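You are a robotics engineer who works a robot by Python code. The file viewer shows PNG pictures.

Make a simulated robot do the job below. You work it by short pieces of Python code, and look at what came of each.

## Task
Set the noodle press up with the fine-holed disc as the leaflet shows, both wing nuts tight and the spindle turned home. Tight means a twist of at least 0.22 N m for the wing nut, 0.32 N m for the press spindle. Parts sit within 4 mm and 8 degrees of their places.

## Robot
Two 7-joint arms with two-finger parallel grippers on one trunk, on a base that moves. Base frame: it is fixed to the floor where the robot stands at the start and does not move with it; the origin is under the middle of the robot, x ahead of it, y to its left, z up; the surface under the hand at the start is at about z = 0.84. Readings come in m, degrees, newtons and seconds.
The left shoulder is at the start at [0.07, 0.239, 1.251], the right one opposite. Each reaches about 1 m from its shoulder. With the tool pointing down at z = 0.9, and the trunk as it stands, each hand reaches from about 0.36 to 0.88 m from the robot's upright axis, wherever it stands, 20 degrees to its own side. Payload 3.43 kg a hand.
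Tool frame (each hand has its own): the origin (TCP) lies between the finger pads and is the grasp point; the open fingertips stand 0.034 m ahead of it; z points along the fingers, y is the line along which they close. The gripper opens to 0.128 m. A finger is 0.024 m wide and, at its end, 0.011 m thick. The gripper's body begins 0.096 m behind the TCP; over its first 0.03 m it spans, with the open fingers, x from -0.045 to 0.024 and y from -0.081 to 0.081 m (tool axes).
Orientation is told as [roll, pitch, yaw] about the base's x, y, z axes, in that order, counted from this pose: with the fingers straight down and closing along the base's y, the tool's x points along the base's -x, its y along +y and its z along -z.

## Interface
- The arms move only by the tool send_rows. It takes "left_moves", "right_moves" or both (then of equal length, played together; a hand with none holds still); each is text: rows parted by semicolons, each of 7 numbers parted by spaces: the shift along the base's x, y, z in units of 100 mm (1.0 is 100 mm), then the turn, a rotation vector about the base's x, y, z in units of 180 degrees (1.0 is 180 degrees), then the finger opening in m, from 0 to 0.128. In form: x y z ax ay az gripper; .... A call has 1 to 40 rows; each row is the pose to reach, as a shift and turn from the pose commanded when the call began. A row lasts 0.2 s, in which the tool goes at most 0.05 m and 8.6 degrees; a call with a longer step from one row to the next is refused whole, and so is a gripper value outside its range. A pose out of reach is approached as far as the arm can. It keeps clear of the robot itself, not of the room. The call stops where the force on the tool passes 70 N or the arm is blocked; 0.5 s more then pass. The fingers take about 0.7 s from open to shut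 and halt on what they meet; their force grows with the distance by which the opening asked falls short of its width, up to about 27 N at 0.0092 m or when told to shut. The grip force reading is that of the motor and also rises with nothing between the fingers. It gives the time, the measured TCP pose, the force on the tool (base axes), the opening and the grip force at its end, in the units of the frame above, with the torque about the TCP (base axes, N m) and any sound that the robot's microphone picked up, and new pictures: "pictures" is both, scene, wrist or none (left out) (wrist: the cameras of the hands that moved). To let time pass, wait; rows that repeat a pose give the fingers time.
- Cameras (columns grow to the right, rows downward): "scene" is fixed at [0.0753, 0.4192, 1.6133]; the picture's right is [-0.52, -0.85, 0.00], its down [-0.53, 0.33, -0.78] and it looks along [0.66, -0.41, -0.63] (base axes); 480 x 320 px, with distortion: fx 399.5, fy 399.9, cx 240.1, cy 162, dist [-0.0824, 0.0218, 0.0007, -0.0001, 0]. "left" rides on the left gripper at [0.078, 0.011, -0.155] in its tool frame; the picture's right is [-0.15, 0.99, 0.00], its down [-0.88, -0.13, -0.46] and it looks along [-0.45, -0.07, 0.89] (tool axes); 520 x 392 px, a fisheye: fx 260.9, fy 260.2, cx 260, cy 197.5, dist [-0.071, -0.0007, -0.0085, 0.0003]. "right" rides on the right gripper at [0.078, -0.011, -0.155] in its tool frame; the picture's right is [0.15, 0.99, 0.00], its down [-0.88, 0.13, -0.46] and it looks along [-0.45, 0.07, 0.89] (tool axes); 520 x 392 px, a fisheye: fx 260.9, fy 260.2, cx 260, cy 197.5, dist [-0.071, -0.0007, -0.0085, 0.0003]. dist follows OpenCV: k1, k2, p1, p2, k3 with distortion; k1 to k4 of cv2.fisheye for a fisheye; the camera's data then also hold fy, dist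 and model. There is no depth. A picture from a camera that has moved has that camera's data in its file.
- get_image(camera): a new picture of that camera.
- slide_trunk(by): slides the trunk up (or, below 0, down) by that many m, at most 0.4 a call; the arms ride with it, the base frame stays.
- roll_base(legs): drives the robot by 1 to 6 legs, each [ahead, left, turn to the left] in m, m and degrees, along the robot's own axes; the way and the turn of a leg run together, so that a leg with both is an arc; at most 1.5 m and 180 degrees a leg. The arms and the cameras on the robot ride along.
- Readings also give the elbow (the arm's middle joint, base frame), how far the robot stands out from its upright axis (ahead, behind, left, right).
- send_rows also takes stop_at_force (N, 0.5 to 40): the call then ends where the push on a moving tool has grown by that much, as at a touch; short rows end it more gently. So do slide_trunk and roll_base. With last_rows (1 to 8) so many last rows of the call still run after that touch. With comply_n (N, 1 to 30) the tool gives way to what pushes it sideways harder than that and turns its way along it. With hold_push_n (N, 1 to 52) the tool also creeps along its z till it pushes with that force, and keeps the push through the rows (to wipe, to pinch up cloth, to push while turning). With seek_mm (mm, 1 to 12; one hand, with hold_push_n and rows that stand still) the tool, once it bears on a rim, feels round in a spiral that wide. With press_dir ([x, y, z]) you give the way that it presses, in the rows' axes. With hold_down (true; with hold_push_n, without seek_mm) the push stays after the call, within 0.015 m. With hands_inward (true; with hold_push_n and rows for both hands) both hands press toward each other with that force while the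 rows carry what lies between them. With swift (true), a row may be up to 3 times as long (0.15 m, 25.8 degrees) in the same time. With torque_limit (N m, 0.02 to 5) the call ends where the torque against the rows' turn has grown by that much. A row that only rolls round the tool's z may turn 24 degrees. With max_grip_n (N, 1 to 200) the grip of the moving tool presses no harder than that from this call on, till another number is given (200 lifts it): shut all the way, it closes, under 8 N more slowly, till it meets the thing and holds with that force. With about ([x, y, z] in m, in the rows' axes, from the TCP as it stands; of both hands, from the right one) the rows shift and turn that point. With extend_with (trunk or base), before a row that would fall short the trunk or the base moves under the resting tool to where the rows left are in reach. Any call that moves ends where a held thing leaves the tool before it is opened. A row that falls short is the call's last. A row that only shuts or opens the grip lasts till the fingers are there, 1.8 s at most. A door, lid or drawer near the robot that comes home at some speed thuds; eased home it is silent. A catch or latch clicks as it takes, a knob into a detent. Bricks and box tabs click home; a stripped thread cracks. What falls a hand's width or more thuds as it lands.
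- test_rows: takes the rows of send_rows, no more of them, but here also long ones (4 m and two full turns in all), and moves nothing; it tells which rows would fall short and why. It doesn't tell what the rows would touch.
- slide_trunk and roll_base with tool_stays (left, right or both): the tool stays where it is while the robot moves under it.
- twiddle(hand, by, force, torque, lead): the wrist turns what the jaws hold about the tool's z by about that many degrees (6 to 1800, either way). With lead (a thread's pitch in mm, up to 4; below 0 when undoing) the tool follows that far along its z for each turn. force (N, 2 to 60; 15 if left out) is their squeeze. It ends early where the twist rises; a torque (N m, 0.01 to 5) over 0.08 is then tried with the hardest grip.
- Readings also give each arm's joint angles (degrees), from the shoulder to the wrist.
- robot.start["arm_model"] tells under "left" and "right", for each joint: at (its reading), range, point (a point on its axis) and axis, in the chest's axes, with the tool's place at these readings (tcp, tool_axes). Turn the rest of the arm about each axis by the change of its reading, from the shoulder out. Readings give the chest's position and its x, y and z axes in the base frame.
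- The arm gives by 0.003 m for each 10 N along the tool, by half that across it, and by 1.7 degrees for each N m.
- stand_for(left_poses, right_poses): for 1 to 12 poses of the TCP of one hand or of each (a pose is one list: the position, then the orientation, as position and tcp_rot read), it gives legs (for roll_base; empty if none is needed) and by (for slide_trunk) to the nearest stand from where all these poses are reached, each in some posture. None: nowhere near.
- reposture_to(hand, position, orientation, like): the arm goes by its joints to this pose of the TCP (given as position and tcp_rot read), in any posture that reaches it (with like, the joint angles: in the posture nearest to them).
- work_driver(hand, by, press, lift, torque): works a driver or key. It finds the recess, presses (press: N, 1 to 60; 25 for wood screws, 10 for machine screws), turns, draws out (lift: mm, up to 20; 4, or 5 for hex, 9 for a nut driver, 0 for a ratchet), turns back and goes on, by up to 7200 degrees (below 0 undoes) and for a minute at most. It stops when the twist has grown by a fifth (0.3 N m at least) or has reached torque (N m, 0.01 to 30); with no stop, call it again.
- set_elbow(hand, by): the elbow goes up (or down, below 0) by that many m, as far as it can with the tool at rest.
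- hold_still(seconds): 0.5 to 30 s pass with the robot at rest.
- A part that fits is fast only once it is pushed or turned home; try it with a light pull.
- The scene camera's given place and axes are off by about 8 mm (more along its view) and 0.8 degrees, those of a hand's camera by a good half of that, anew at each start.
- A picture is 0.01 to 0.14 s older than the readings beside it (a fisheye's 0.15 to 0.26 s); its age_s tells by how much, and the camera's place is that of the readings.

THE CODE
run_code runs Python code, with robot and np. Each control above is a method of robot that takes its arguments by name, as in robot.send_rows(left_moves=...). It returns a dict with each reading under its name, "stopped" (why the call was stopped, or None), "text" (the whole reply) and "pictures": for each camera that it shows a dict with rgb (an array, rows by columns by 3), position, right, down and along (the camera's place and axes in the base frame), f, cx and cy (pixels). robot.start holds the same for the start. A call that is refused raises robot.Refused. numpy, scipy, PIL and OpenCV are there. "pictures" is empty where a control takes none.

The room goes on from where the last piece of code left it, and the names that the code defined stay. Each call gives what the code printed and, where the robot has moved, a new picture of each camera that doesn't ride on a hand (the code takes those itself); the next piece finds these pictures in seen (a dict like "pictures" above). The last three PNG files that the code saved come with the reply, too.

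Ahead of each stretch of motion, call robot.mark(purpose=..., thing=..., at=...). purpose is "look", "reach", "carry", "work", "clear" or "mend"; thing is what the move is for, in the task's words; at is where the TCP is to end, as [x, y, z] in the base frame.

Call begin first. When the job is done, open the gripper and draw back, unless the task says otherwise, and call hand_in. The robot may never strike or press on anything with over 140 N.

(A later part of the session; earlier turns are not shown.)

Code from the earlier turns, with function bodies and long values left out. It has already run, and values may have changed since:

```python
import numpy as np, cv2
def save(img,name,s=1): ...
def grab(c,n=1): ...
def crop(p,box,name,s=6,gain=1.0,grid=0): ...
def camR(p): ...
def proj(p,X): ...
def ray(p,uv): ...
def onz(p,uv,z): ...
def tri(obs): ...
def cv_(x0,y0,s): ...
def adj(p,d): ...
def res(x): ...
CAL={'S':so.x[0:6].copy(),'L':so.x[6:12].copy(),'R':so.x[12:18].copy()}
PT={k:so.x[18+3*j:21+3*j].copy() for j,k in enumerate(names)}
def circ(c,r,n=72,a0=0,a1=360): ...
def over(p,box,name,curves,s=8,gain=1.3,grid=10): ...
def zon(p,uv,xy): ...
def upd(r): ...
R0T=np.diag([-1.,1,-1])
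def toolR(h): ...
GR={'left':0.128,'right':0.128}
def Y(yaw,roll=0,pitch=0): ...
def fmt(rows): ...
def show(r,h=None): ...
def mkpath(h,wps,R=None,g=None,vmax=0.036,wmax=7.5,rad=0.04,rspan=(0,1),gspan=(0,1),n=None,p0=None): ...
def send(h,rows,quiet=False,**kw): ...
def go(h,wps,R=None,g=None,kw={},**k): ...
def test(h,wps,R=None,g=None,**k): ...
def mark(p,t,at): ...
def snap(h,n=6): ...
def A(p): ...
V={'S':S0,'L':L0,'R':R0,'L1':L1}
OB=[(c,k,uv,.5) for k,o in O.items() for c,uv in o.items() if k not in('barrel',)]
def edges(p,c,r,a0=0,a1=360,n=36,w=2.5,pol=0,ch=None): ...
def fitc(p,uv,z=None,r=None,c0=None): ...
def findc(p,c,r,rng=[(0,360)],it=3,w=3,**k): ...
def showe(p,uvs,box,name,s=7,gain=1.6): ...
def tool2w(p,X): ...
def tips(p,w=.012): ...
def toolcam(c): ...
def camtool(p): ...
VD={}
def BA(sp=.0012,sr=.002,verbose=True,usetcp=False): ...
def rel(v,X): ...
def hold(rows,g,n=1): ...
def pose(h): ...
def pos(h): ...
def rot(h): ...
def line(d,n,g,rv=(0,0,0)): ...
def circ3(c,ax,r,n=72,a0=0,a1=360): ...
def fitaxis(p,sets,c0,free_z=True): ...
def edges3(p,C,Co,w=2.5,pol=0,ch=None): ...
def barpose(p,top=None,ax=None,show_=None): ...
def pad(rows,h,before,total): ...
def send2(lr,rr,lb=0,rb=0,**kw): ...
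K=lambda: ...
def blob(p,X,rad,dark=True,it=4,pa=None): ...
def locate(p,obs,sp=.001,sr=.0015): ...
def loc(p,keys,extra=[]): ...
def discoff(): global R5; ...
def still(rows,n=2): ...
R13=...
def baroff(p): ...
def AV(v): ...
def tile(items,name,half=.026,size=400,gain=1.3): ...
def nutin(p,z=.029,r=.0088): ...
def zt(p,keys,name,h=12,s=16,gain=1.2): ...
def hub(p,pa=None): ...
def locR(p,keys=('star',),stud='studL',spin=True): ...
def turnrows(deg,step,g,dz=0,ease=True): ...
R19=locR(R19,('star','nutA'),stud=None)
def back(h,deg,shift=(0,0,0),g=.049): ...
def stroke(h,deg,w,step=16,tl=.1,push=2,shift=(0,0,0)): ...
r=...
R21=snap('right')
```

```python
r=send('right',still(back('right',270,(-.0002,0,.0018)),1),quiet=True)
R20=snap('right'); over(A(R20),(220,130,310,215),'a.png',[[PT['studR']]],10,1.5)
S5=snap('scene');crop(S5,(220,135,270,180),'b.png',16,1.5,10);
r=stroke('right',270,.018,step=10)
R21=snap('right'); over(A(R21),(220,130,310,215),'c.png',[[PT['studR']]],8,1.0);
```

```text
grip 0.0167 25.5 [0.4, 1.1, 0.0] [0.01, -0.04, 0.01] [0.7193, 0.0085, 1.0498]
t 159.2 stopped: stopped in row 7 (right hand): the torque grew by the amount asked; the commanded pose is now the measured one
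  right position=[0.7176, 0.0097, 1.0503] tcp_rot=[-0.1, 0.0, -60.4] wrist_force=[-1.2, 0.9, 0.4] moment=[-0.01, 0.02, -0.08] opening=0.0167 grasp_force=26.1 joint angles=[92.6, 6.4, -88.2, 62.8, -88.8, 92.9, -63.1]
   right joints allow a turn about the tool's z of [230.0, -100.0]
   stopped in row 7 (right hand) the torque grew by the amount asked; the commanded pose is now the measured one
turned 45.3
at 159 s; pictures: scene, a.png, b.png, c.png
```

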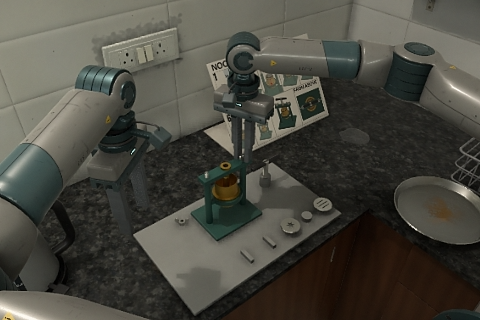

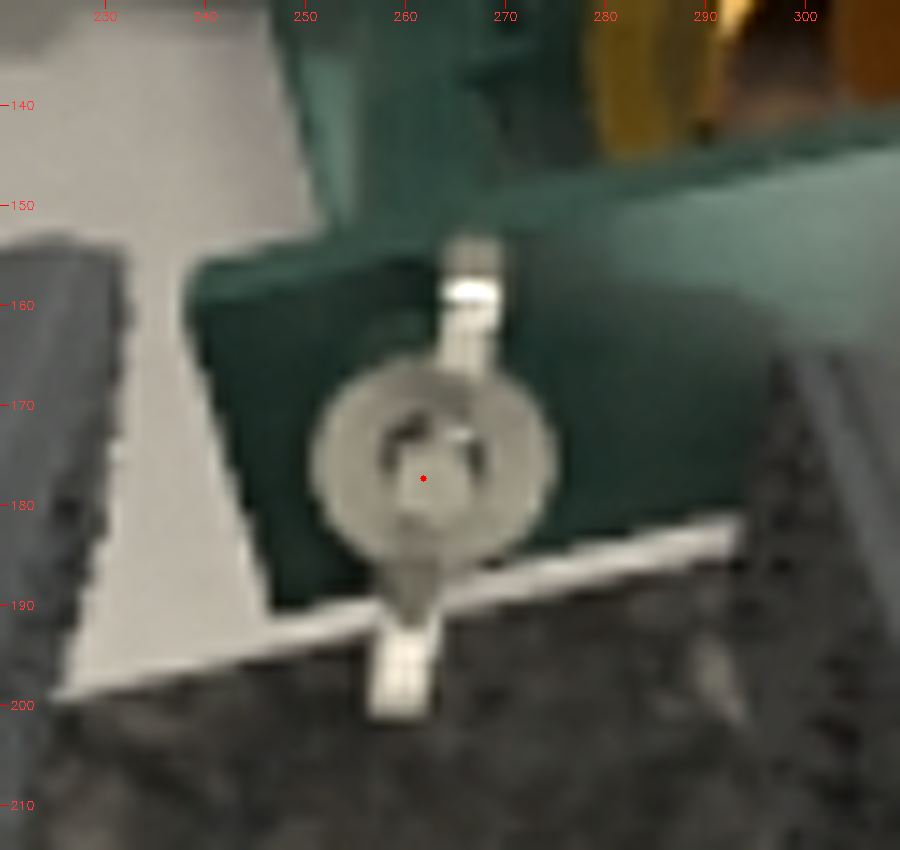

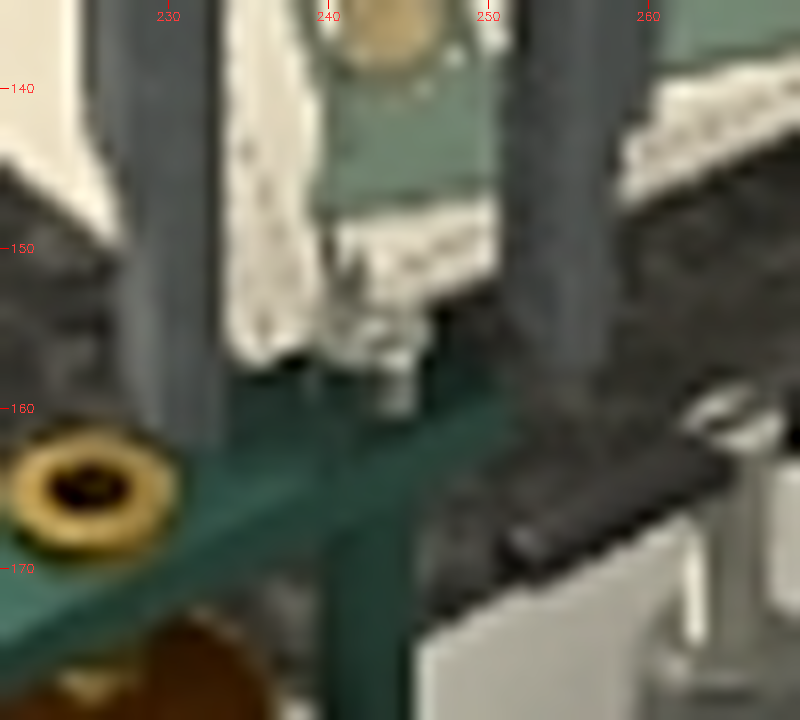

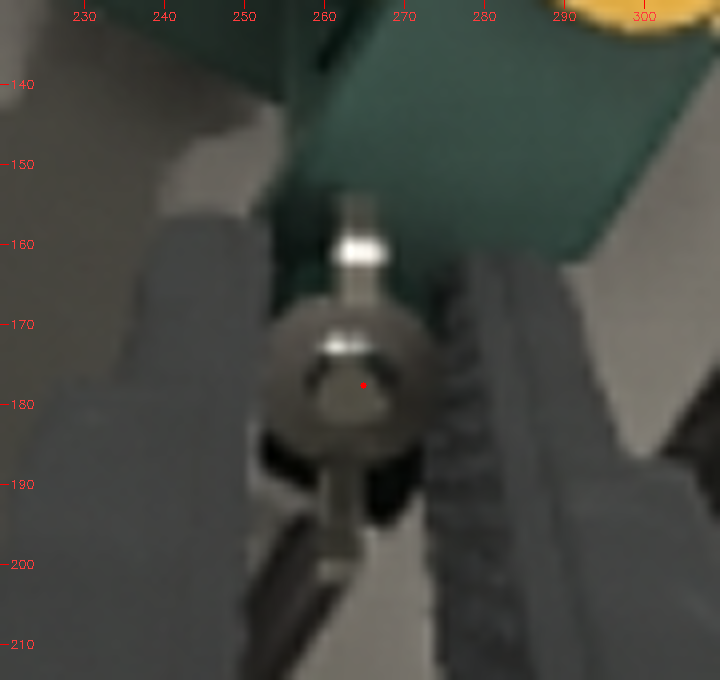

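```python
g=GR['right']
r=send('right',turnrows(-40,1.2,g,ease=False),torque_limit=.38); print([l for l in r['text'].split('\n') if 'sound' in l or 'heard' in l])
R21=snap('right'); over(A(R21),(220,130,310,215),'c.png',[[PT['studR']]],8,1.6);
S5=snap('scene');over(A(S5),(185,135,270,245),'b.png',[[PT['studL']],[PT['baseNL']],[PT['baseNR']]],8,1.5);
```

```text
t 166.7 stopped: None
  right position=[0.7178, 0.0093, 1.0502] tcp_rot=[-0.2, 0.0, -99.5] wrist_force=[-1.4, 1.9, 2.2] moment=[-0.02, 0.01, 0.33] opening=0.0158 grasp_force=23.5 joint angles=[92.7, 6.4, -88.4, 62.6, -88.5, 92.8, -24.3]
   right joints allow a turn about the tool's z of [190.0, -140.0]
[]
at 167 s; pictures: scene, c.png, b.png
```

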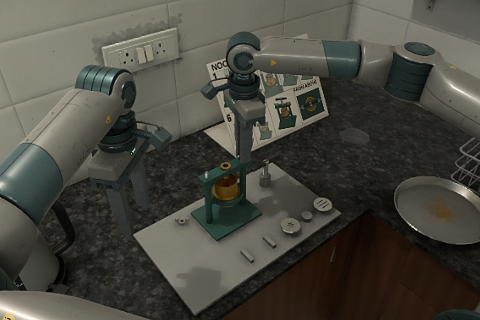

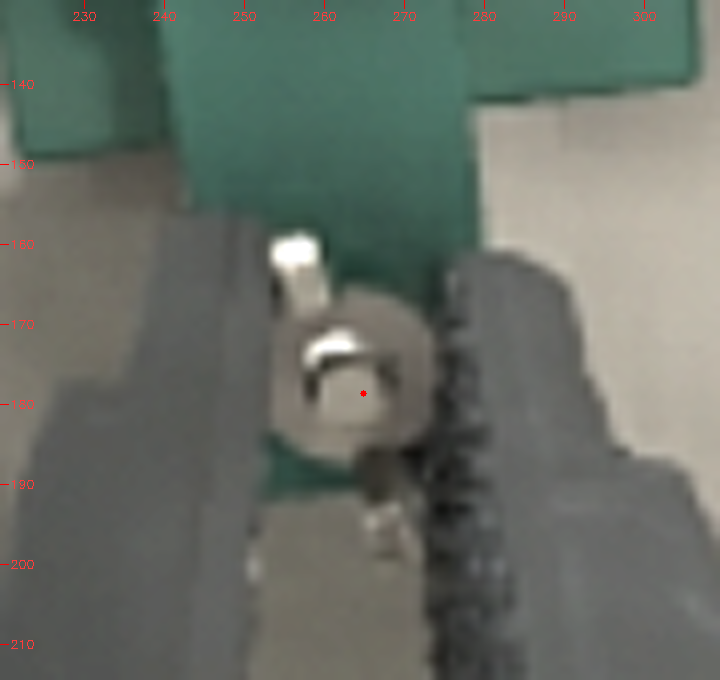

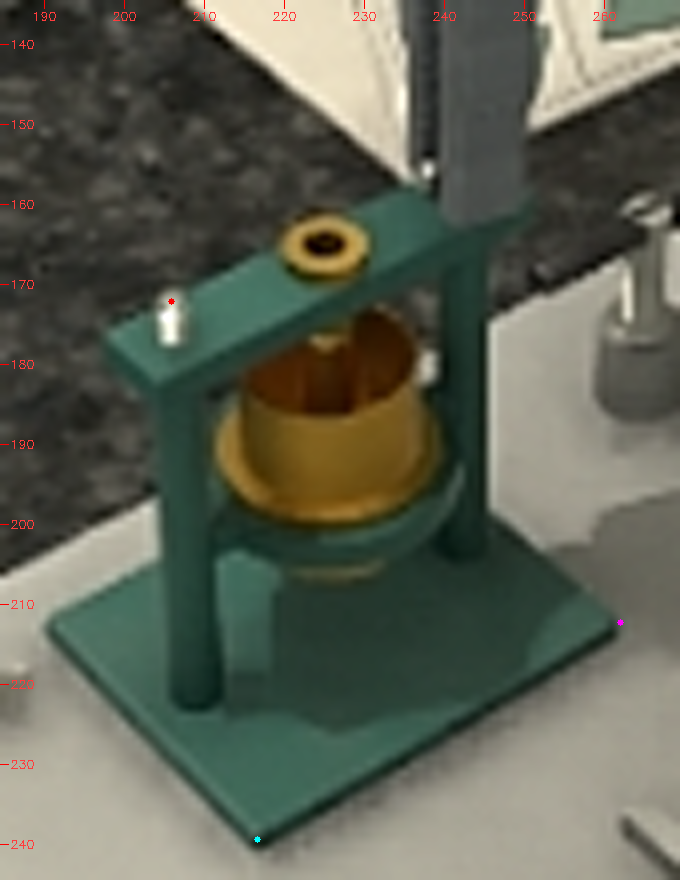

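```python
for pa,u1,u2 in [(AV('L2'),(143.3,189.3),(153,214)),(A(R13),cv_(190,50,5)(552,91),cv_(190,50,5)(629,35))]:
    a,b=onz(pa,u1,.869),onz(pa,u2,.869); print(a,b,(a+b)/2,np.degrees(np.arctan2(*(b-a)[[1,0]])))
print('plate corner',onz(AV('L1'),cv_(0,0,6)(868,1020),.86),PT['nutA'])
na=PT['nutA']
test('left',[[na[0],na[1],1.09],[na[0],na[1],.889]],Y(52),.028)
```

```text
[0.739  0.1606 0.869 ] [0.7546 0.1851 0.869 ] [0.7468 0.1729 0.869 ] 57.423979534035475
[0.7393 0.1618 0.869 ] [0.755  0.1851 0.869 ] [0.7472 0.1735 0.869 ] 55.947409333056676
plate corner [0.7633 0.1404 0.86  ] [0.7472 0.1729 0.8613]
15 every row is in reach
at 167 s; pictures: scene
```

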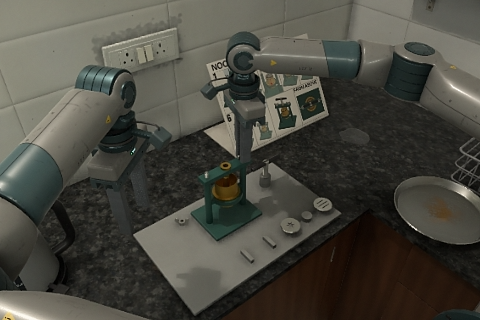

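```python
p=pos('right')
mark('clear','wing nut',[.73,-.17,1.09])
r=send('right',line([0,0,0],1,.034),quiet=True)
rr=mkpath('right',[[p[0],p[1],1.10],[.73,-.17,1.09]],Y(-83.5),.034,rspan=(.25,1),rad=.025)
lr=mkpath('left',[[na[0],na[1],1.06],[na[0],na[1],.92]],Y(52),.029,vmax=.03)
mark('reach','wing nut',[na[0],na[1],.889])
r=send2(still(lr,1),rr,3,0)
L11=snap('left'); L11=loc(L11,['nutA']); print((na-L11['tp'])@L11['tR']); nutin(L11,L11['tp'][2]-na[2])
over(A(L11),(0,0,520,300),'a.png',K()+tips(L11),3,1.6,20)
S5=snap('scene'); cp=A(L11)['position']; print(cp)
over(A(S5),(140,110,270,245),'b.png',[[cp],[cp-[0,0,.031]],[PT['studL']]],7,1.5);
```

```text
t 172.3 stopped: None
  left position=[0.7452, 0.1737, 0.9205] tcp_rot=[0.2, 0.1, 52.0] wrist_force=[0.6, 0.0, 0.1] moment=[-0.01, 0.02, -0.02] opening=0.0308 grasp_force=0.1 joint angles=[82.4, 23.2, -90.1, 65.9, -95.2, 84.3, -85.0]
  right position=[0.7306, -0.1667, 1.092] tcp_rot=[-0.1, 0.6, -83.6] wrist_force=[-0.5, 0.0, 0.3] moment=[-0.02, 0.02, 0.02] opening=0.0339 grasp_force=0.1 joint angles=[95.2, 24.6, -86.3, 70.6, -87.0, 96.6, -50.1]
   left joints allow a turn about the tool's z of [80.0, -260.0]
   right joints allow a turn about the tool's z of [220.0, -120.0]
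located [0.7455 0.1736 0.9198] shift [-0.0007 -0.0003 -0.0003] res [ 0.  -0.1]
[-0.0006 -0.0019  0.0584]
hole [-0.0006 -0.0019  0.0584] rim [-0.0011 -0.0019  0.0584] 0.009 0.00028
[0.6875 0.1233 1.0738]
at 172 s; pictures: scene, a.png, b.png
```

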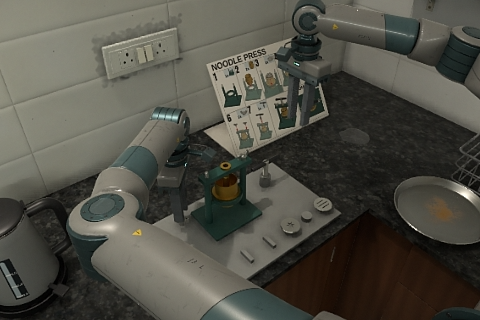

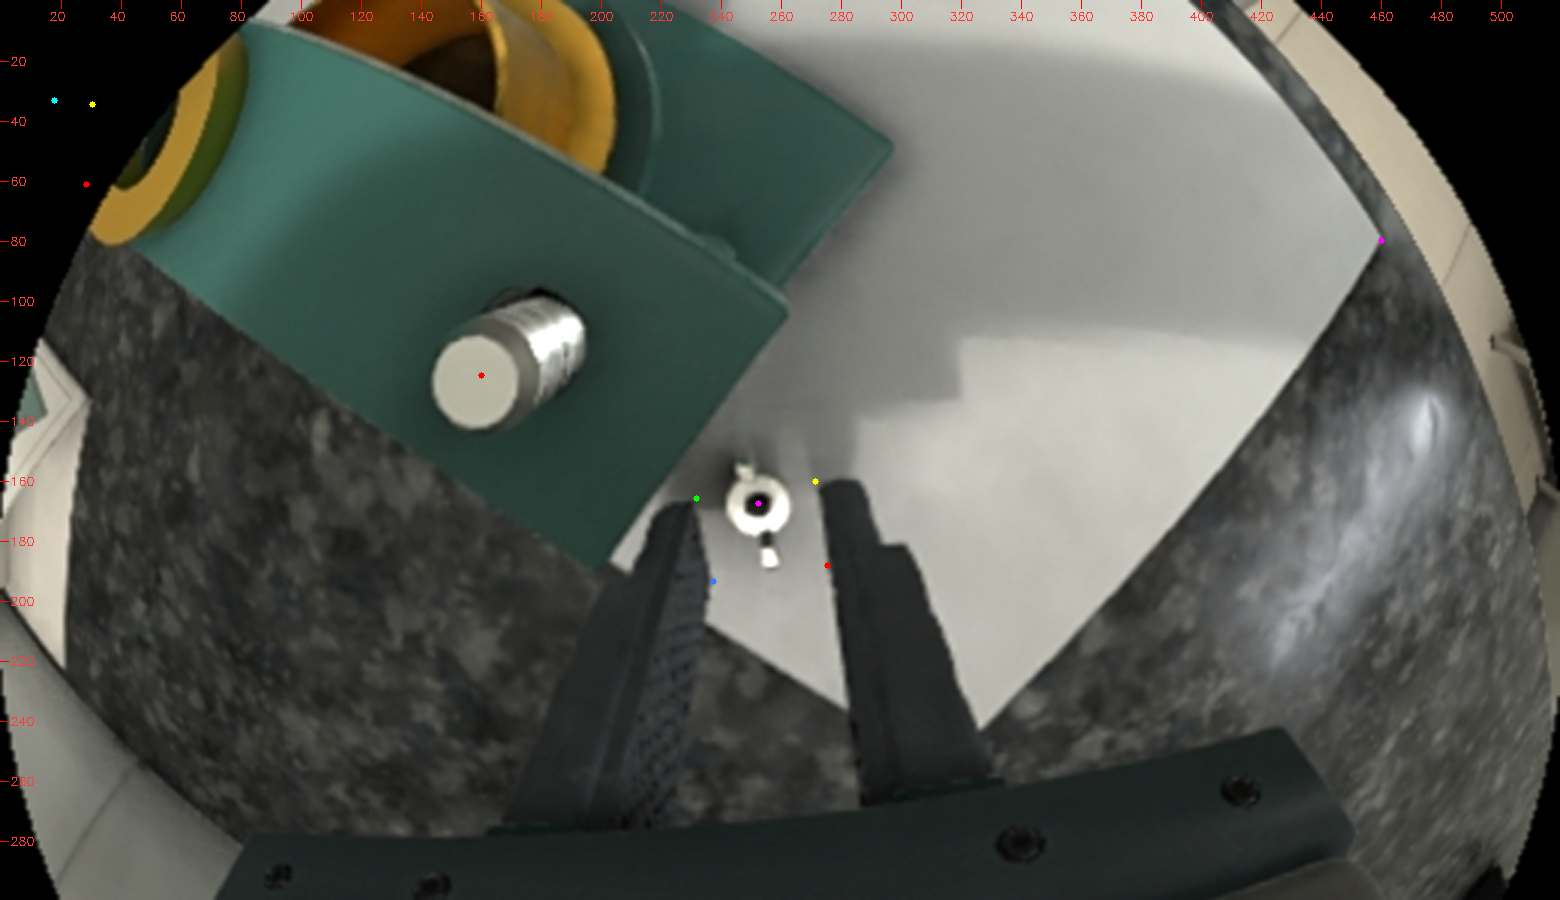

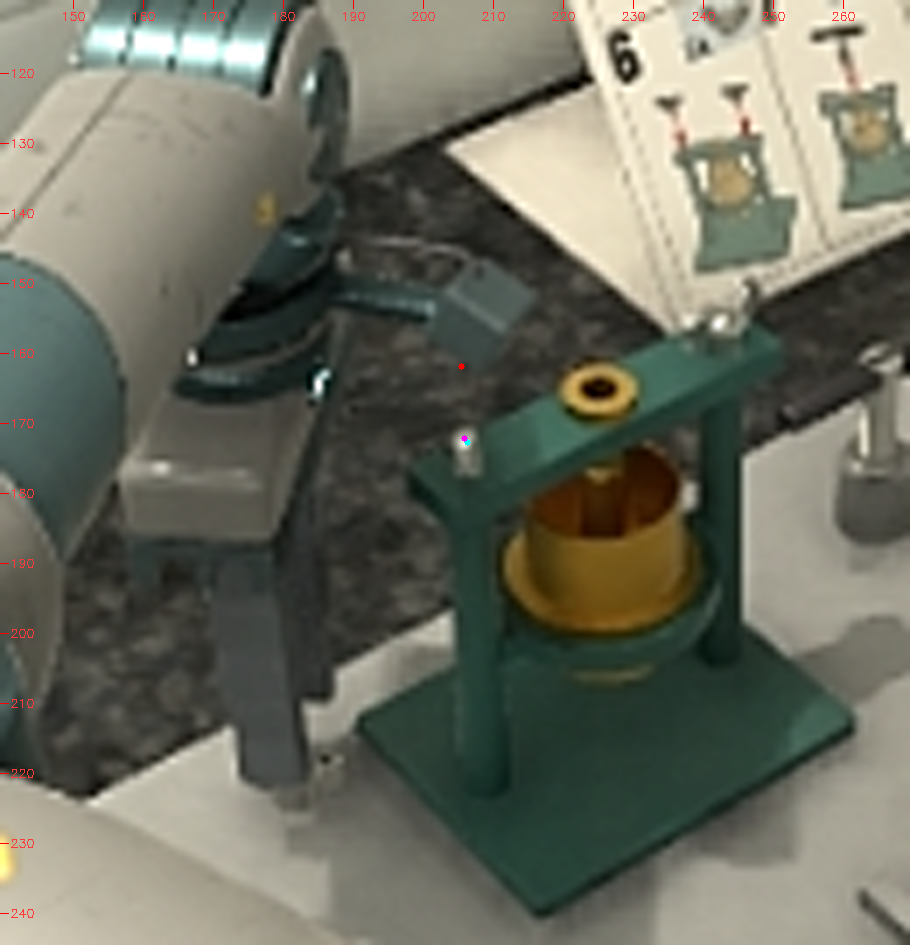

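```python
rows=line([0,0,-.0295],6,.029); rows[:,0]=.018; rows[:,1]=-.004
r=send('left',still(rows,1),stop_at_force=5)
if not r['stopped']:
    L12=snap('left'); h3=nutin(L12,.029)
    s=(L12['tR']@[h3[0],h3[1],0])*10*.7; s[2]=0
    r=send('left',still(np.array([[*s,0,0,0,.023],[*s,0,0,0,.007]]),1))
    L12=snap('left'); print(L12['tp']); h3=nutin(L12,.029)
over(A(L12),(0,0,520,300),'a.png',K()+tips(L12),2,1.6,20)
over(A(L12),(210,130,300,215),'c.png',tips(L12),10,1.3);
```

```text
t 174.0 stopped: None
  left position=[0.7461, 0.1728, 0.8901] tcp_rot=[0.2, 0.2, 52.1] wrist_force=[0.4, -0.4, -0.3] moment=[-0.01, 0.01, 0.01] opening=0.0308 grasp_force=0.0 joint angles=[80.2, 22.2, -90.7, 63.7, -96.2, 82.0, -85.9]
   left joints allow a turn about the tool's z of [80.0, -260.0]
hole [ 0.0012 -0.0013  0.029 ] rim [-0.0001  0.      0.029 ] 0.0091 0.00061
t 175.0 stopped: None
  left position=[0.7465, 0.1733, 0.8905] tcp_rot=[0.0, 0.1, 52.1] wrist_force=[0.3, 1.2, 0.5] moment=[-0.01, -0.03, 0.0] opening=0.0167 grasp_force=25.5 joint angles=[80.2, 22.5, -90.6, 64.0, -96.3, 81.7, -85.9]
   left_mean force [0.08, -0.08, 0.46]
   right_mean force [0.2, 0.08, 0.21]
   left joints allow a turn about the tool's z of [80.0, -260.0]
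[0.7485 0.1732 0.8906]
hole [-0.0013  0.0001  0.029 ] rim [-0.001   0.0001  0.029 ] 0.0087 0.00068
at 175 s; pictures: scene, a.png, c.png
```

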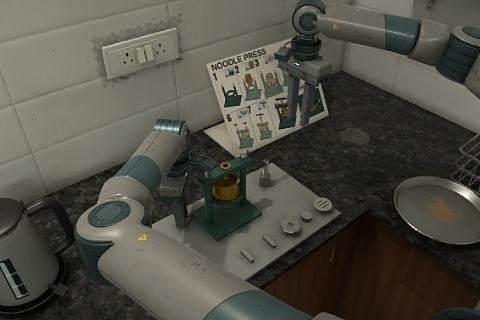

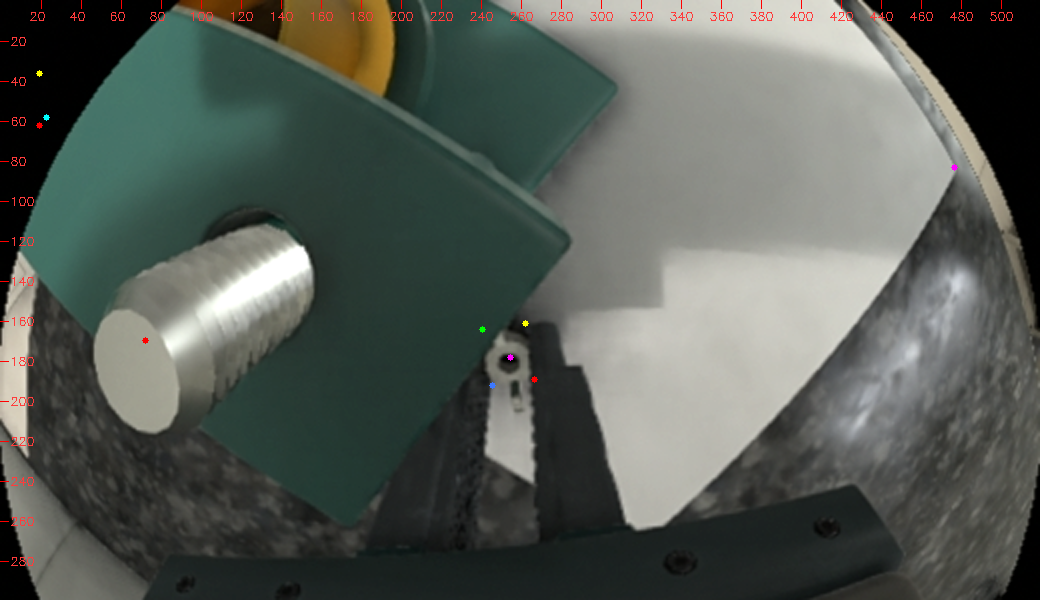

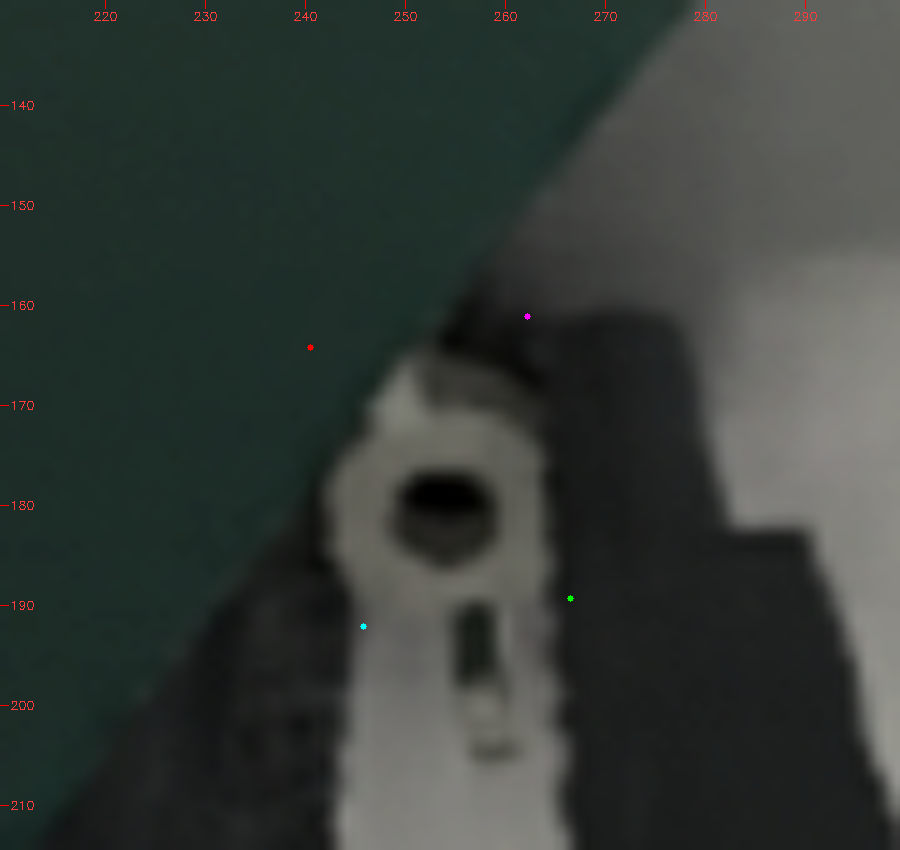

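```python
p=np.array([.7467,.1728,.8903]); s=PT['studL']
hn2=(onz(A(L12),(254.0,181.0),L12['tp'][2]-.029)-L12['tp'])@L12['tR']; print(hn2)
t=s+[0,0,.042]-Y(150).as_matrix()@R0T@[hn2[0],hn2[1],0]
mark('carry','wing nut',t-[0,0,.014])
rows=mkpath('left',[[p[0],p[1],1.095],[t[0],t[1],1.10],t],Y(150),rspan=(.27,1),rad=.04,vmax=.03,wmax=8.4,p0=p); print(len(rows))
r=send('left',still(rows,3))
L13=snap('left')
L11=locate(L11,[(PT['studL'],(158,126.7)),(PT['nutA'],blob(L11,PT['nutA'],.006)),(PT['matNL'],(460.3,79.7))])
PT['cNL']=onz(A(L11),(263,104),1.0125); PT['cFL']=onz(A(L11),(199.5,190),1.0125); print(PT['cNL'],PT['cFL'])
PT['boss']=np.array([.7119,.0605,1.0185])
ks=['studL','studR','star','slot','spin','matFR','matNR','matNL','matFL','cNL','cFL','boss']
over(A(L13),(0,0,520,300),'a.png',K(),3,1.5,20)
z13=zt(L13,['studL','cNL','cFL','boss','matNL','matFL'],'b.png',gain=1.8)
```

```text
[-0.0013  0.      0.029 ]
27
t 181.1 stopped: None
  left position=[0.7082, 0.116, 1.0697] tcp_rot=[0.2, -0.3, 149.7] wrist_force=[0.5, -0.3, -0.8] moment=[0.0, -0.02, -0.01] opening=0.0167 grasp_force=25.8 joint angles=[93.8, 21.7, -87.3, 75.3, -87.5, 95.1, 23.7]
   left_mean force [-0.33, -0.19, -0.31]
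   right_mean force [0.21, -0.22, -0.08]
   left joints allow a turn about the tool's z of [190.0, -150.0]
located [0.7452 0.1736 0.9194] shift [-0.0003  0.     -0.0004] res [ 0.  -0.1 -0.2  0.3  0.  -0. ]
[0.6908 0.1285 1.0125] [0.7182 0.1316 1.0125]
at 181 s; pictures: scene, a.png, b.png
```

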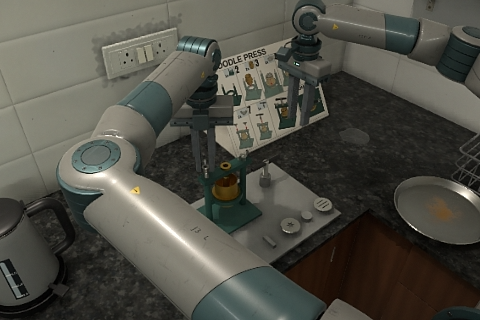

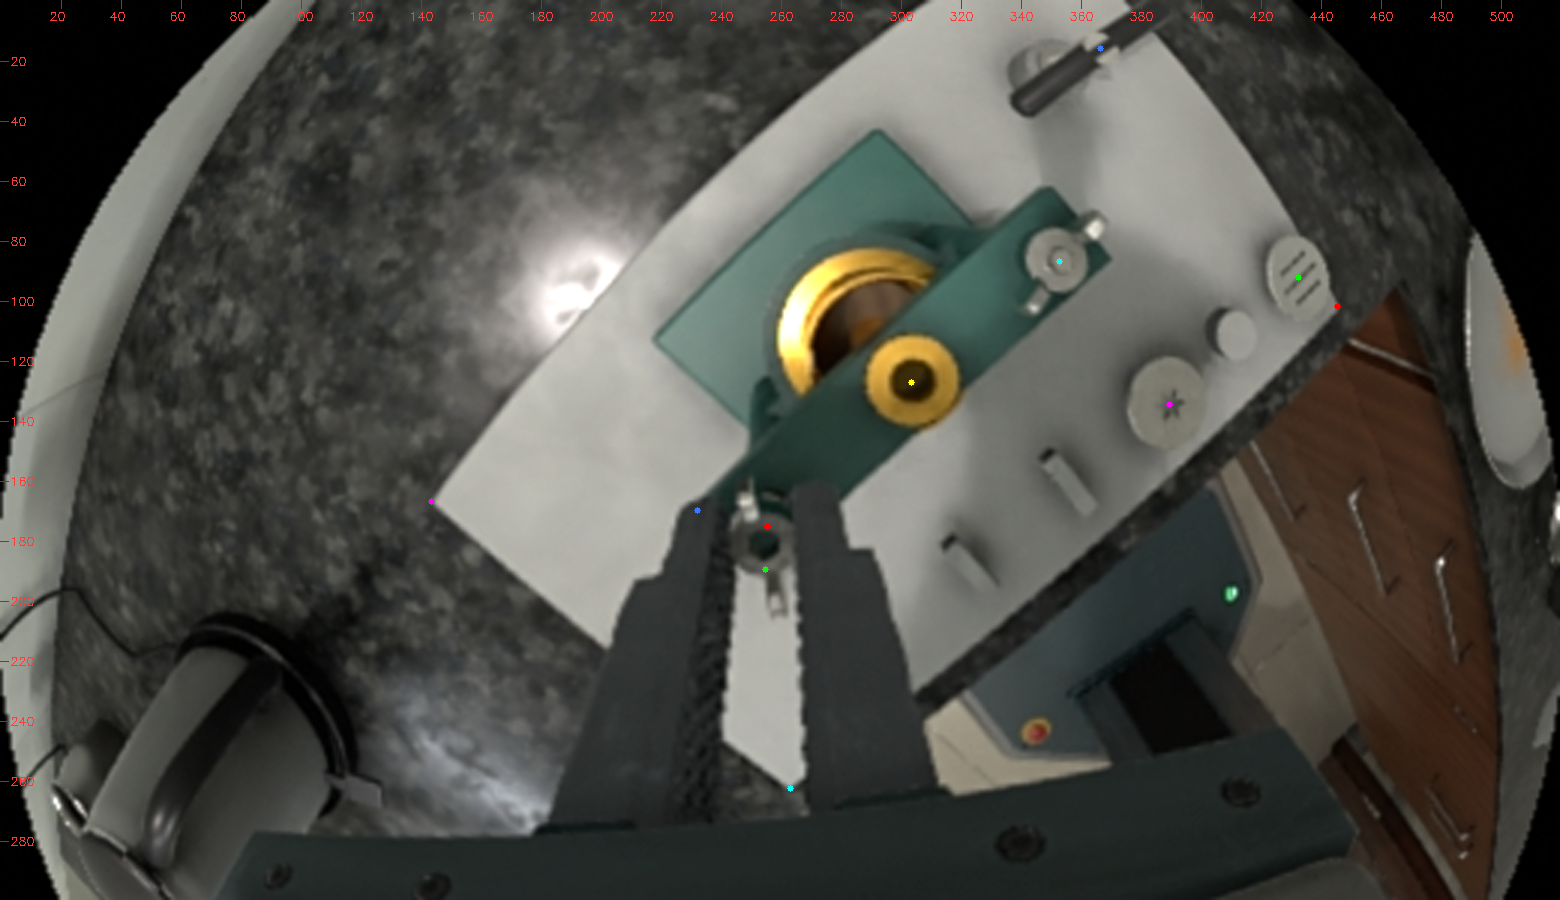

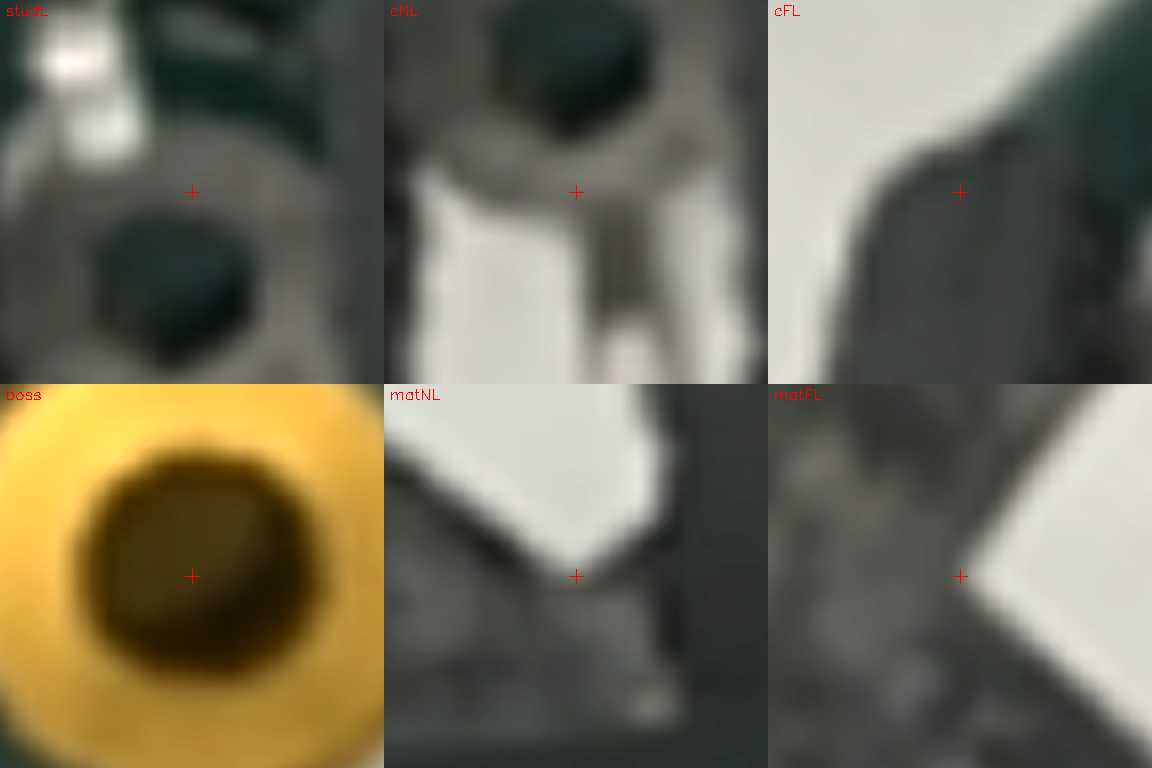

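```python
def bossuv(p):
    q,sd,e=findc(p,PT['boss'],.0127,pol=-1,ch=[1,0,-1],w=3); q2,sd2,e2=findc(p,q[:3],.0062,pol=1,ch=[1,.5,-1],w=2); print('boss',q,round(sd,5),q2,round(sd2,5))
    return proj(A(p),(q[:3]/sd**2+q2[:3]/sd2**2)/(1/sd**2+1/sd2**2))[0]
for nm,p in(('R19',R19),('R20',R20),('R21',R21),('L13',L13)): print(nm,bossuv(p))
z13=zt(L13,['studR','star','spin'],'a.png',gain=1.5)
z21=zt(R21,['studR','studL','nutA'],'b.png',gain=1.3)
z20=zt(R20,['studR','studL','spin'],'c.png',gain=1.3)
```

```text
boss [0.7125 0.0611 1.0185 0.0129] 0.00013 [0.7124 0.0615 1.0185 0.006 ] 0.00013
R19 [275.9151 228.4439]
boss [0.7126 0.0616 1.0185 0.0132] 0.0002 [0.713  0.0617 1.0185 0.0061] 9e-05
R20 [329.8976 159.8156]
boss [0.7116 0.0608 1.0185 0.0127] 0.0001 [0.7116 0.0609 1.0185 0.0064] 0.00016
R21 [254.349  106.4192]
boss [0.712  0.0599 1.0185 0.0128] 0.00045 [0.7121 0.0599 1.0185 0.0062] 0.00016
L13 [303.8212 126.4706]
at 181 s; pictures: a.png, b.png, c.png
```

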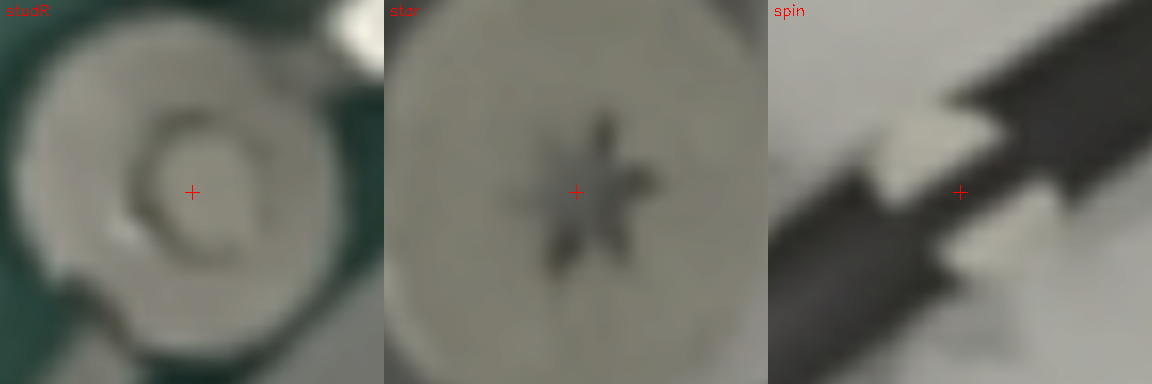

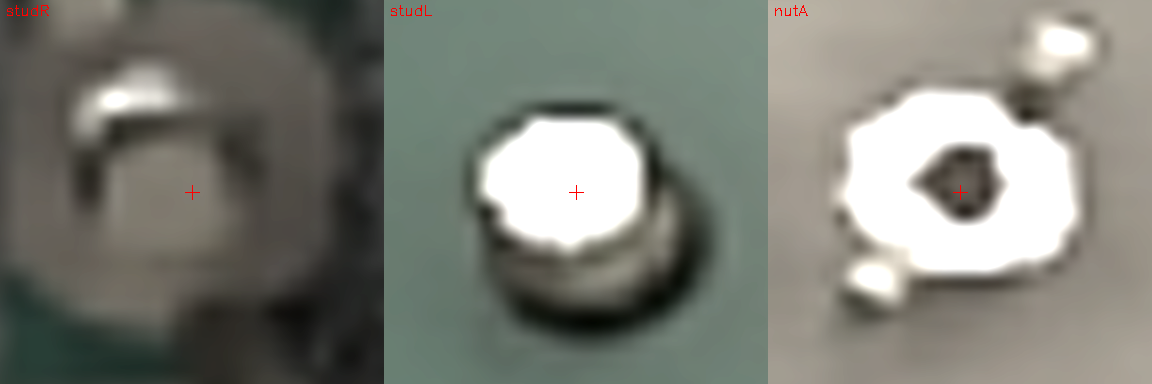

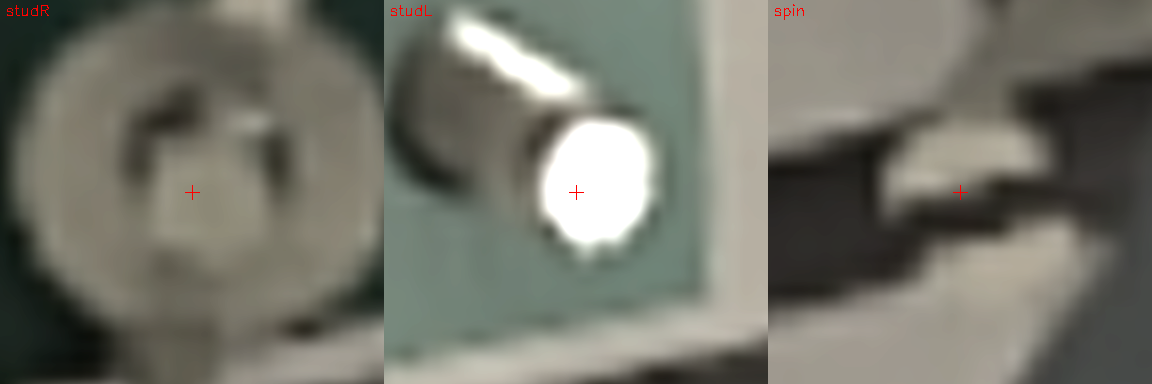

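```python
V.update(L13=L13,R21=R21,R20=R20)
for nm in('L13','R21','R20'): OB.append((nm,'boss',bossuv(V[nm]),.25))
OB+=[('L13','studR',z13('studR',205,188),.4),('L13','star',z13('star',582,195),.4),('L13','spin',z13('spin',962,188),.4),
('R21','studR',z21('studR',167,200),.4),('R21','studL',z21('studL',563,180),.3),('R21','nutA',z21('nutA',962,182),.3),
('R20','studR',z20('studR',209,196),.4),('R20','studL',z20('studL',597,183),.3)]
zz=zt(L13,['matNL','matFL'],'x.png'); OB+=[('L13','matNL',zz('matNL',192,194),.5),('L13','matFL',zz('matFL',192,190),.5)]
import os; os.remove('x.png')
BA(sp=.001,sr=.001,verbose=False)
print({k:PT[k] for k in('boss','ring','studL','studR','spin')},CAL)
L13l=adj(L13,VD['L13']); L13l['tp'],L13l['tR']=camtool(L13l)
hn2=(onz(A(L12),(254.0,181.0),L12['tp'][2]-.0288)-L12['tp'])@L12['tR']; print(hn2)
nb_=L13l['tp']+L13l['tR']@(hn2+[0,0,.009]); print(L13l['tp'],nb_-PT['studL'])
```

```text
boss [0.712  0.0599 1.0185 0.0128] 0.00045 [0.7121 0.0599 1.0185 0.0062] 0.00016
boss [0.7116 0.0608 1.0185 0.0127] 0.0001 [0.7116 0.0609 1.0185 0.0064] 0.00016
boss [0.7126 0.0616 1.0185 0.0132] 0.0002 [0.713  0.0617 1.0185 0.0061] 9e-05
cost 80.13314809264305 outl [('R6', 'star', array([-0.2, -0.9]))] tip [-0.0004  0.0008]
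{'boss': array([0.7123, 0.0606, 1.0197]), 'ring': array([0.712 , 0.0613, 0.9363]), 'studL': array([0.7058, 0.1152, 1.0275]), 'studR': array([0.718 , 0.0079, 1.0276]), 'spin': array([ 0.7596, -0.0938,  0.9354])} {'S': array([ 0.0008, -0.0036, -0.0069, -0.0006, -0.0064, -0.0055]), 'L': array([ 0.0045,  0.001 ,  0.0019, -0.0046, -0.0035, -0.0034]), 'R': array([-0.0018,  0.0029,  0.0023,  0.0006,  0.0051,  0.0002])}
[-0.0012  0.      0.0288]
[0.7085 0.1151 1.0703] [0.0013 0.0006 0.005 ]
at 181 s; pictures: none, as the robot has not moved
```

```python
g=GR['left']
rows=line([-.001,-.0005,-.003],2,g); rows[:,:2]=rows[-1,:2]
r=send('left',still(rows,3))
def nutoff():
    global L14
    L14=snap('left'); L14=locate(L14,[(PT['boss'],bossuv(L14))],sp=.001,sr=.0006)
    nb_=L14['tp']+L14['tR']@(hn2+[0,0,.009]); print(nb_-PT['studL']); return nb_-PT['studL']
d=nutoff()
if np.hypot(d[0],d[1])<.0012:
    rows=line([0,0,-.016],8,g); rows[:,0]=-d[0]*7; rows[:,1]=-d[1]*7
    r=send('left',rows,stop_at_force=3)
    d=nutoff()
over(A(L14),(210,130,300,215),'c.png',[[PT['studL']]],10,1.6);
```

```text
t 182.2 stopped: None
  left position=[0.7065, 0.115, 1.0677] tcp_rot=[0.2, -0.3, 149.7] wrist_force=[0.1, -0.3, -1.1] moment=[0.0, -0.01, 0.03] opening=0.0167 grasp_force=25.9 joint angles=[93.6, 21.8, -87.3, 75.9, -87.6, 94.8, 24.1]
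   left_mean force [-0.04, -0.06, -0.43]
   right_mean force [0.02, -0.08, 0.28]
   left joints allow a turn about the tool's z of [190.0, -150.0]
boss [0.7119 0.059  1.0197 0.0127] 0.00041 [0.7119 0.059  1.0197 0.0061] 0.00019
located [0.7063 0.1143 1.0673] shift [ 0.0004  0.0015 -0.    ] res [-0.1  0.1]
[-0.0008 -0.0002  0.002 ]
t 184.4 stopped: stopped in row 8 (left hand): the force on the tool changed by as much as was asked; the commanded pose now lies on the row's line, as far along as the tool got
  left position=[0.7069, 0.1159, 1.0561] tcp_rot=[0.2, -0.4, 149.7] wrist_force=[-0.7, -1.1, 0.3] moment=[0.02, 0.04, 0.01] opening=0.0167 grasp_force=25.4 joint angles=[92.7, 21.9, -87.6, 76.0, -88.2, 94.1, 24.0]
   left joints allow a turn about the tool's z of [190.0, -150.0]
   stopped in row 8 (left hand) the force on the tool changed by as much as was asked; the commanded pose now lies on the row's line, as far along as the tool got
boss [0.7117 0.0603 1.0197 0.0127] 0.00027 [0.712  0.0603 1.0197 0.006 ] 0.00041
located [0.7068 0.1149 1.0561] shift [ 0.0005  0.0002 -0.0001] res [-0. -0.]
[-0.0004  0.0004 -0.0092]
at 184 s; pictures: scene, c.png
```

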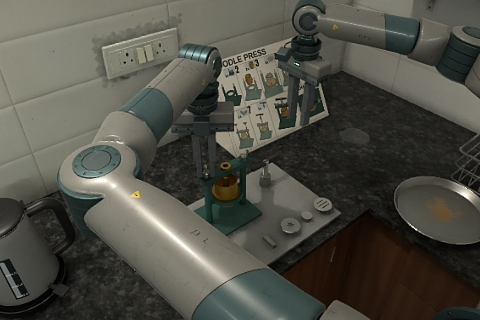

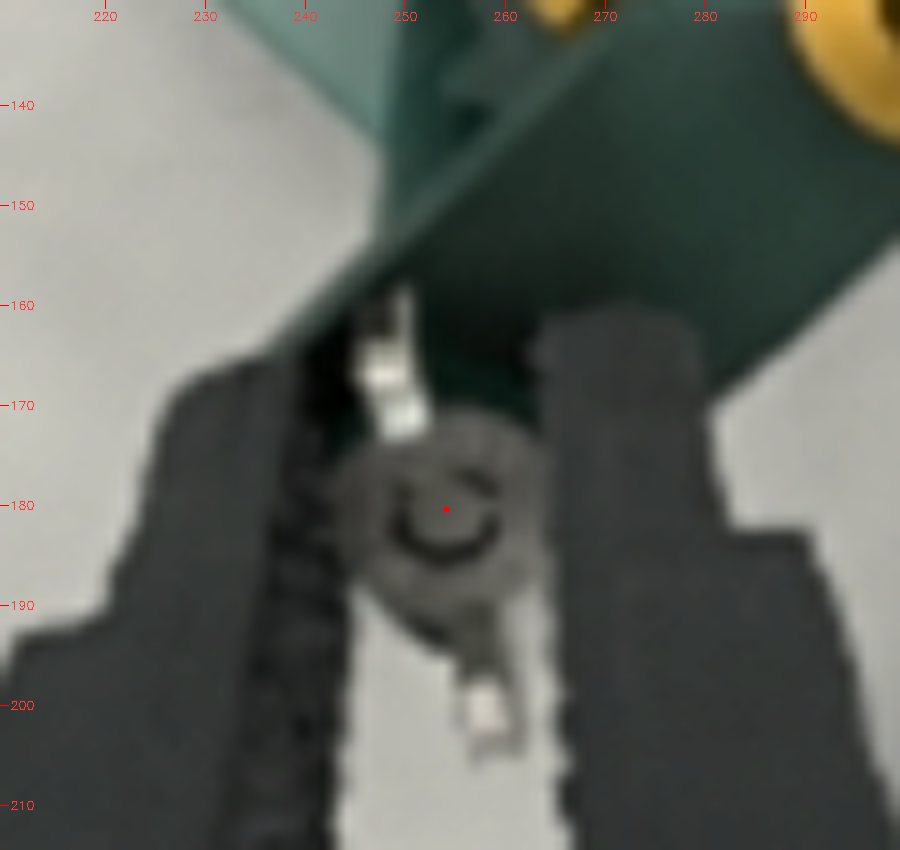

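```python
ab=L14['tR']@[hn2[0],hn2[1],0]; ab[2]=0
mark('work','wing nut',[.706,.115,1.05])
r=send('left',still(turnrows(-185,14,g),1),about=[float(v) for v in ab],hold_push_n=2,torque_limit=.1)
if not r['stopped']:
    Rr=pose('left')[1]; s=Rr@[hn2[0],hn2[1],0]+np.array(r['left_wrist_force'])*.00012; s[2]=.0002
    r=send('left',still(back('left',274.7,s),2))
    L15=snap('left'); print(L15['tp']); over(A(L15),(210,130,300,215),'a.png',[[L15['tp']+L15['tR']@[0,0,.029]]],10,1.6)
```

```text
t 187.9 stopped: None
  left position=[0.7053, 0.1165, 1.0548] tcp_rot=[0.1, -0.5, -35.2] wrist_force=[2.3, -1.8, 1.4] moment=[-0.02, -0.09, 0.03] opening=0.0166 grasp_force=25.7 joint angles=[91.8, 22.5, -86.0, 77.6, -89.9, 94.5, -160.1]
   left joints allow a turn about the tool's z of [10.0, -330.0]
t 191.5 stopped: None
  left position=[0.7062, 0.1174, 1.0553] tcp_rot=[0.2, -0.4, -120.5] wrist_force=[-0.6, 0.0, 0.0] moment=[0.02, -0.03, -0.01] opening=0.0487 grasp_force=0.1 joint angles=[91.5, 22.3, -85.7, 76.6, -89.7, 94.6, 113.8]
   left_mean force [-0.21, -0.09, 0.05]
   right_mean force [-0.16, -0.03, -0.31]
   left joints allow a turn about the tool's z of [280.0, -60.0]
[0.7073 0.1137 1.0555]
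at 192 s; pictures: scene, a.png
```

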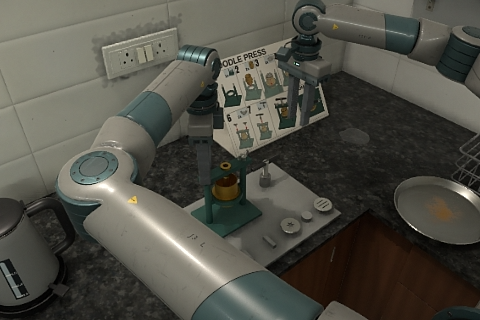

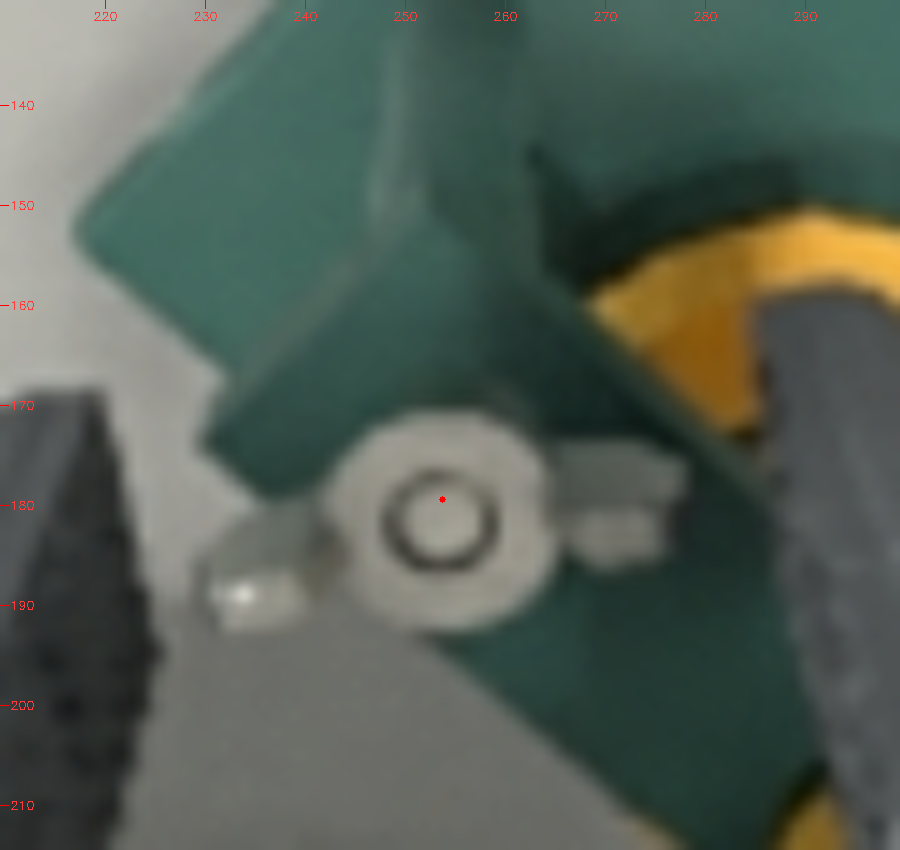

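```python
r=stroke('left',274.7,.037,step=16,shift=(-.0005,-.0009,-.0005))
tot=185+274.7
for w in (.018,.037):
    if r['stopped']: break
    s=np.array(r['left_wrist_force'])*.00008; s[2]=.0004
    r=send('left',back('left',270,s),quiet=True)
    r=stroke('left',270,w,step=16); tot+=270
L15=snap('left'); print(L15['tp'],tot); over(A(L15),(210,130,300,215),'a.png',[[L15['tp']+L15['tR']@[0,0,.029]]],10,1.6);
```

```text
grip 0.0367 27.0 [-0.3, 3.7, 0.0] [0.05, 0.01, -0.03] [0.7067, 0.1175, 1.0548]
t 196.6 stopped: None
  left position=[0.705, 0.1159, 1.0539] tcp_rot=[0.0, 0.0, -35.5] wrist_force=[-1.8, 2.6, 1.2] moment=[0.08, 0.11, 0.02] opening=0.0367 grasp_force=27.0 joint angles=[91.1, 22.1, -85.2, 76.8, -90.4, 95.2, -160.8]
   left joints allow a turn about the tool's z of [10.0, -330.0]
turned 275.0
grip 0.017 26.0 [-0.3, 1.5, 0.3] [0.1, 0.06, 0.01] [0.7052, 0.115, 1.0543]
t 205.5 stopped: None
  left position=[0.7056, 0.116, 1.0541] tcp_rot=[0.2, -0.4, -35.3] wrist_force=[0.0, 1.7, 2.5] moment=[0.01, -0.02, 0.03] opening=0.017 grasp_force=25.9 joint angles=[90.9, 22.1, -84.8, 77.0, -90.9, 95.2, -160.5]
   left joints allow a turn about the tool's z of [10.0, -330.0]
turned 270.1
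grip 0.0368 26.6 [0.3, -1.0, 0.9] [0.0, -0.01, 0.0] [0.7052, 0.1164, 1.0539]
t 214.5 stopped: None
  left position=[0.706, 0.116, 1.0523] tcp_rot=[0.2, -0.2, -35.4] wrist_force=[1.3, 0.9, 2.5] moment=[-0.02, 0.0, 0.03] opening=0.0368 grasp_force=27.2 joint angles=[90.5, 22.1, -84.2, 77.0, -91.3, 95.6, -160.6]
   left joints allow a turn about the tool's z of [10.0, -330.0]
turned 270.0
[0.7078 0.1135 1.0516] 999.7
at 214 s; pictures: scene, a.png
```

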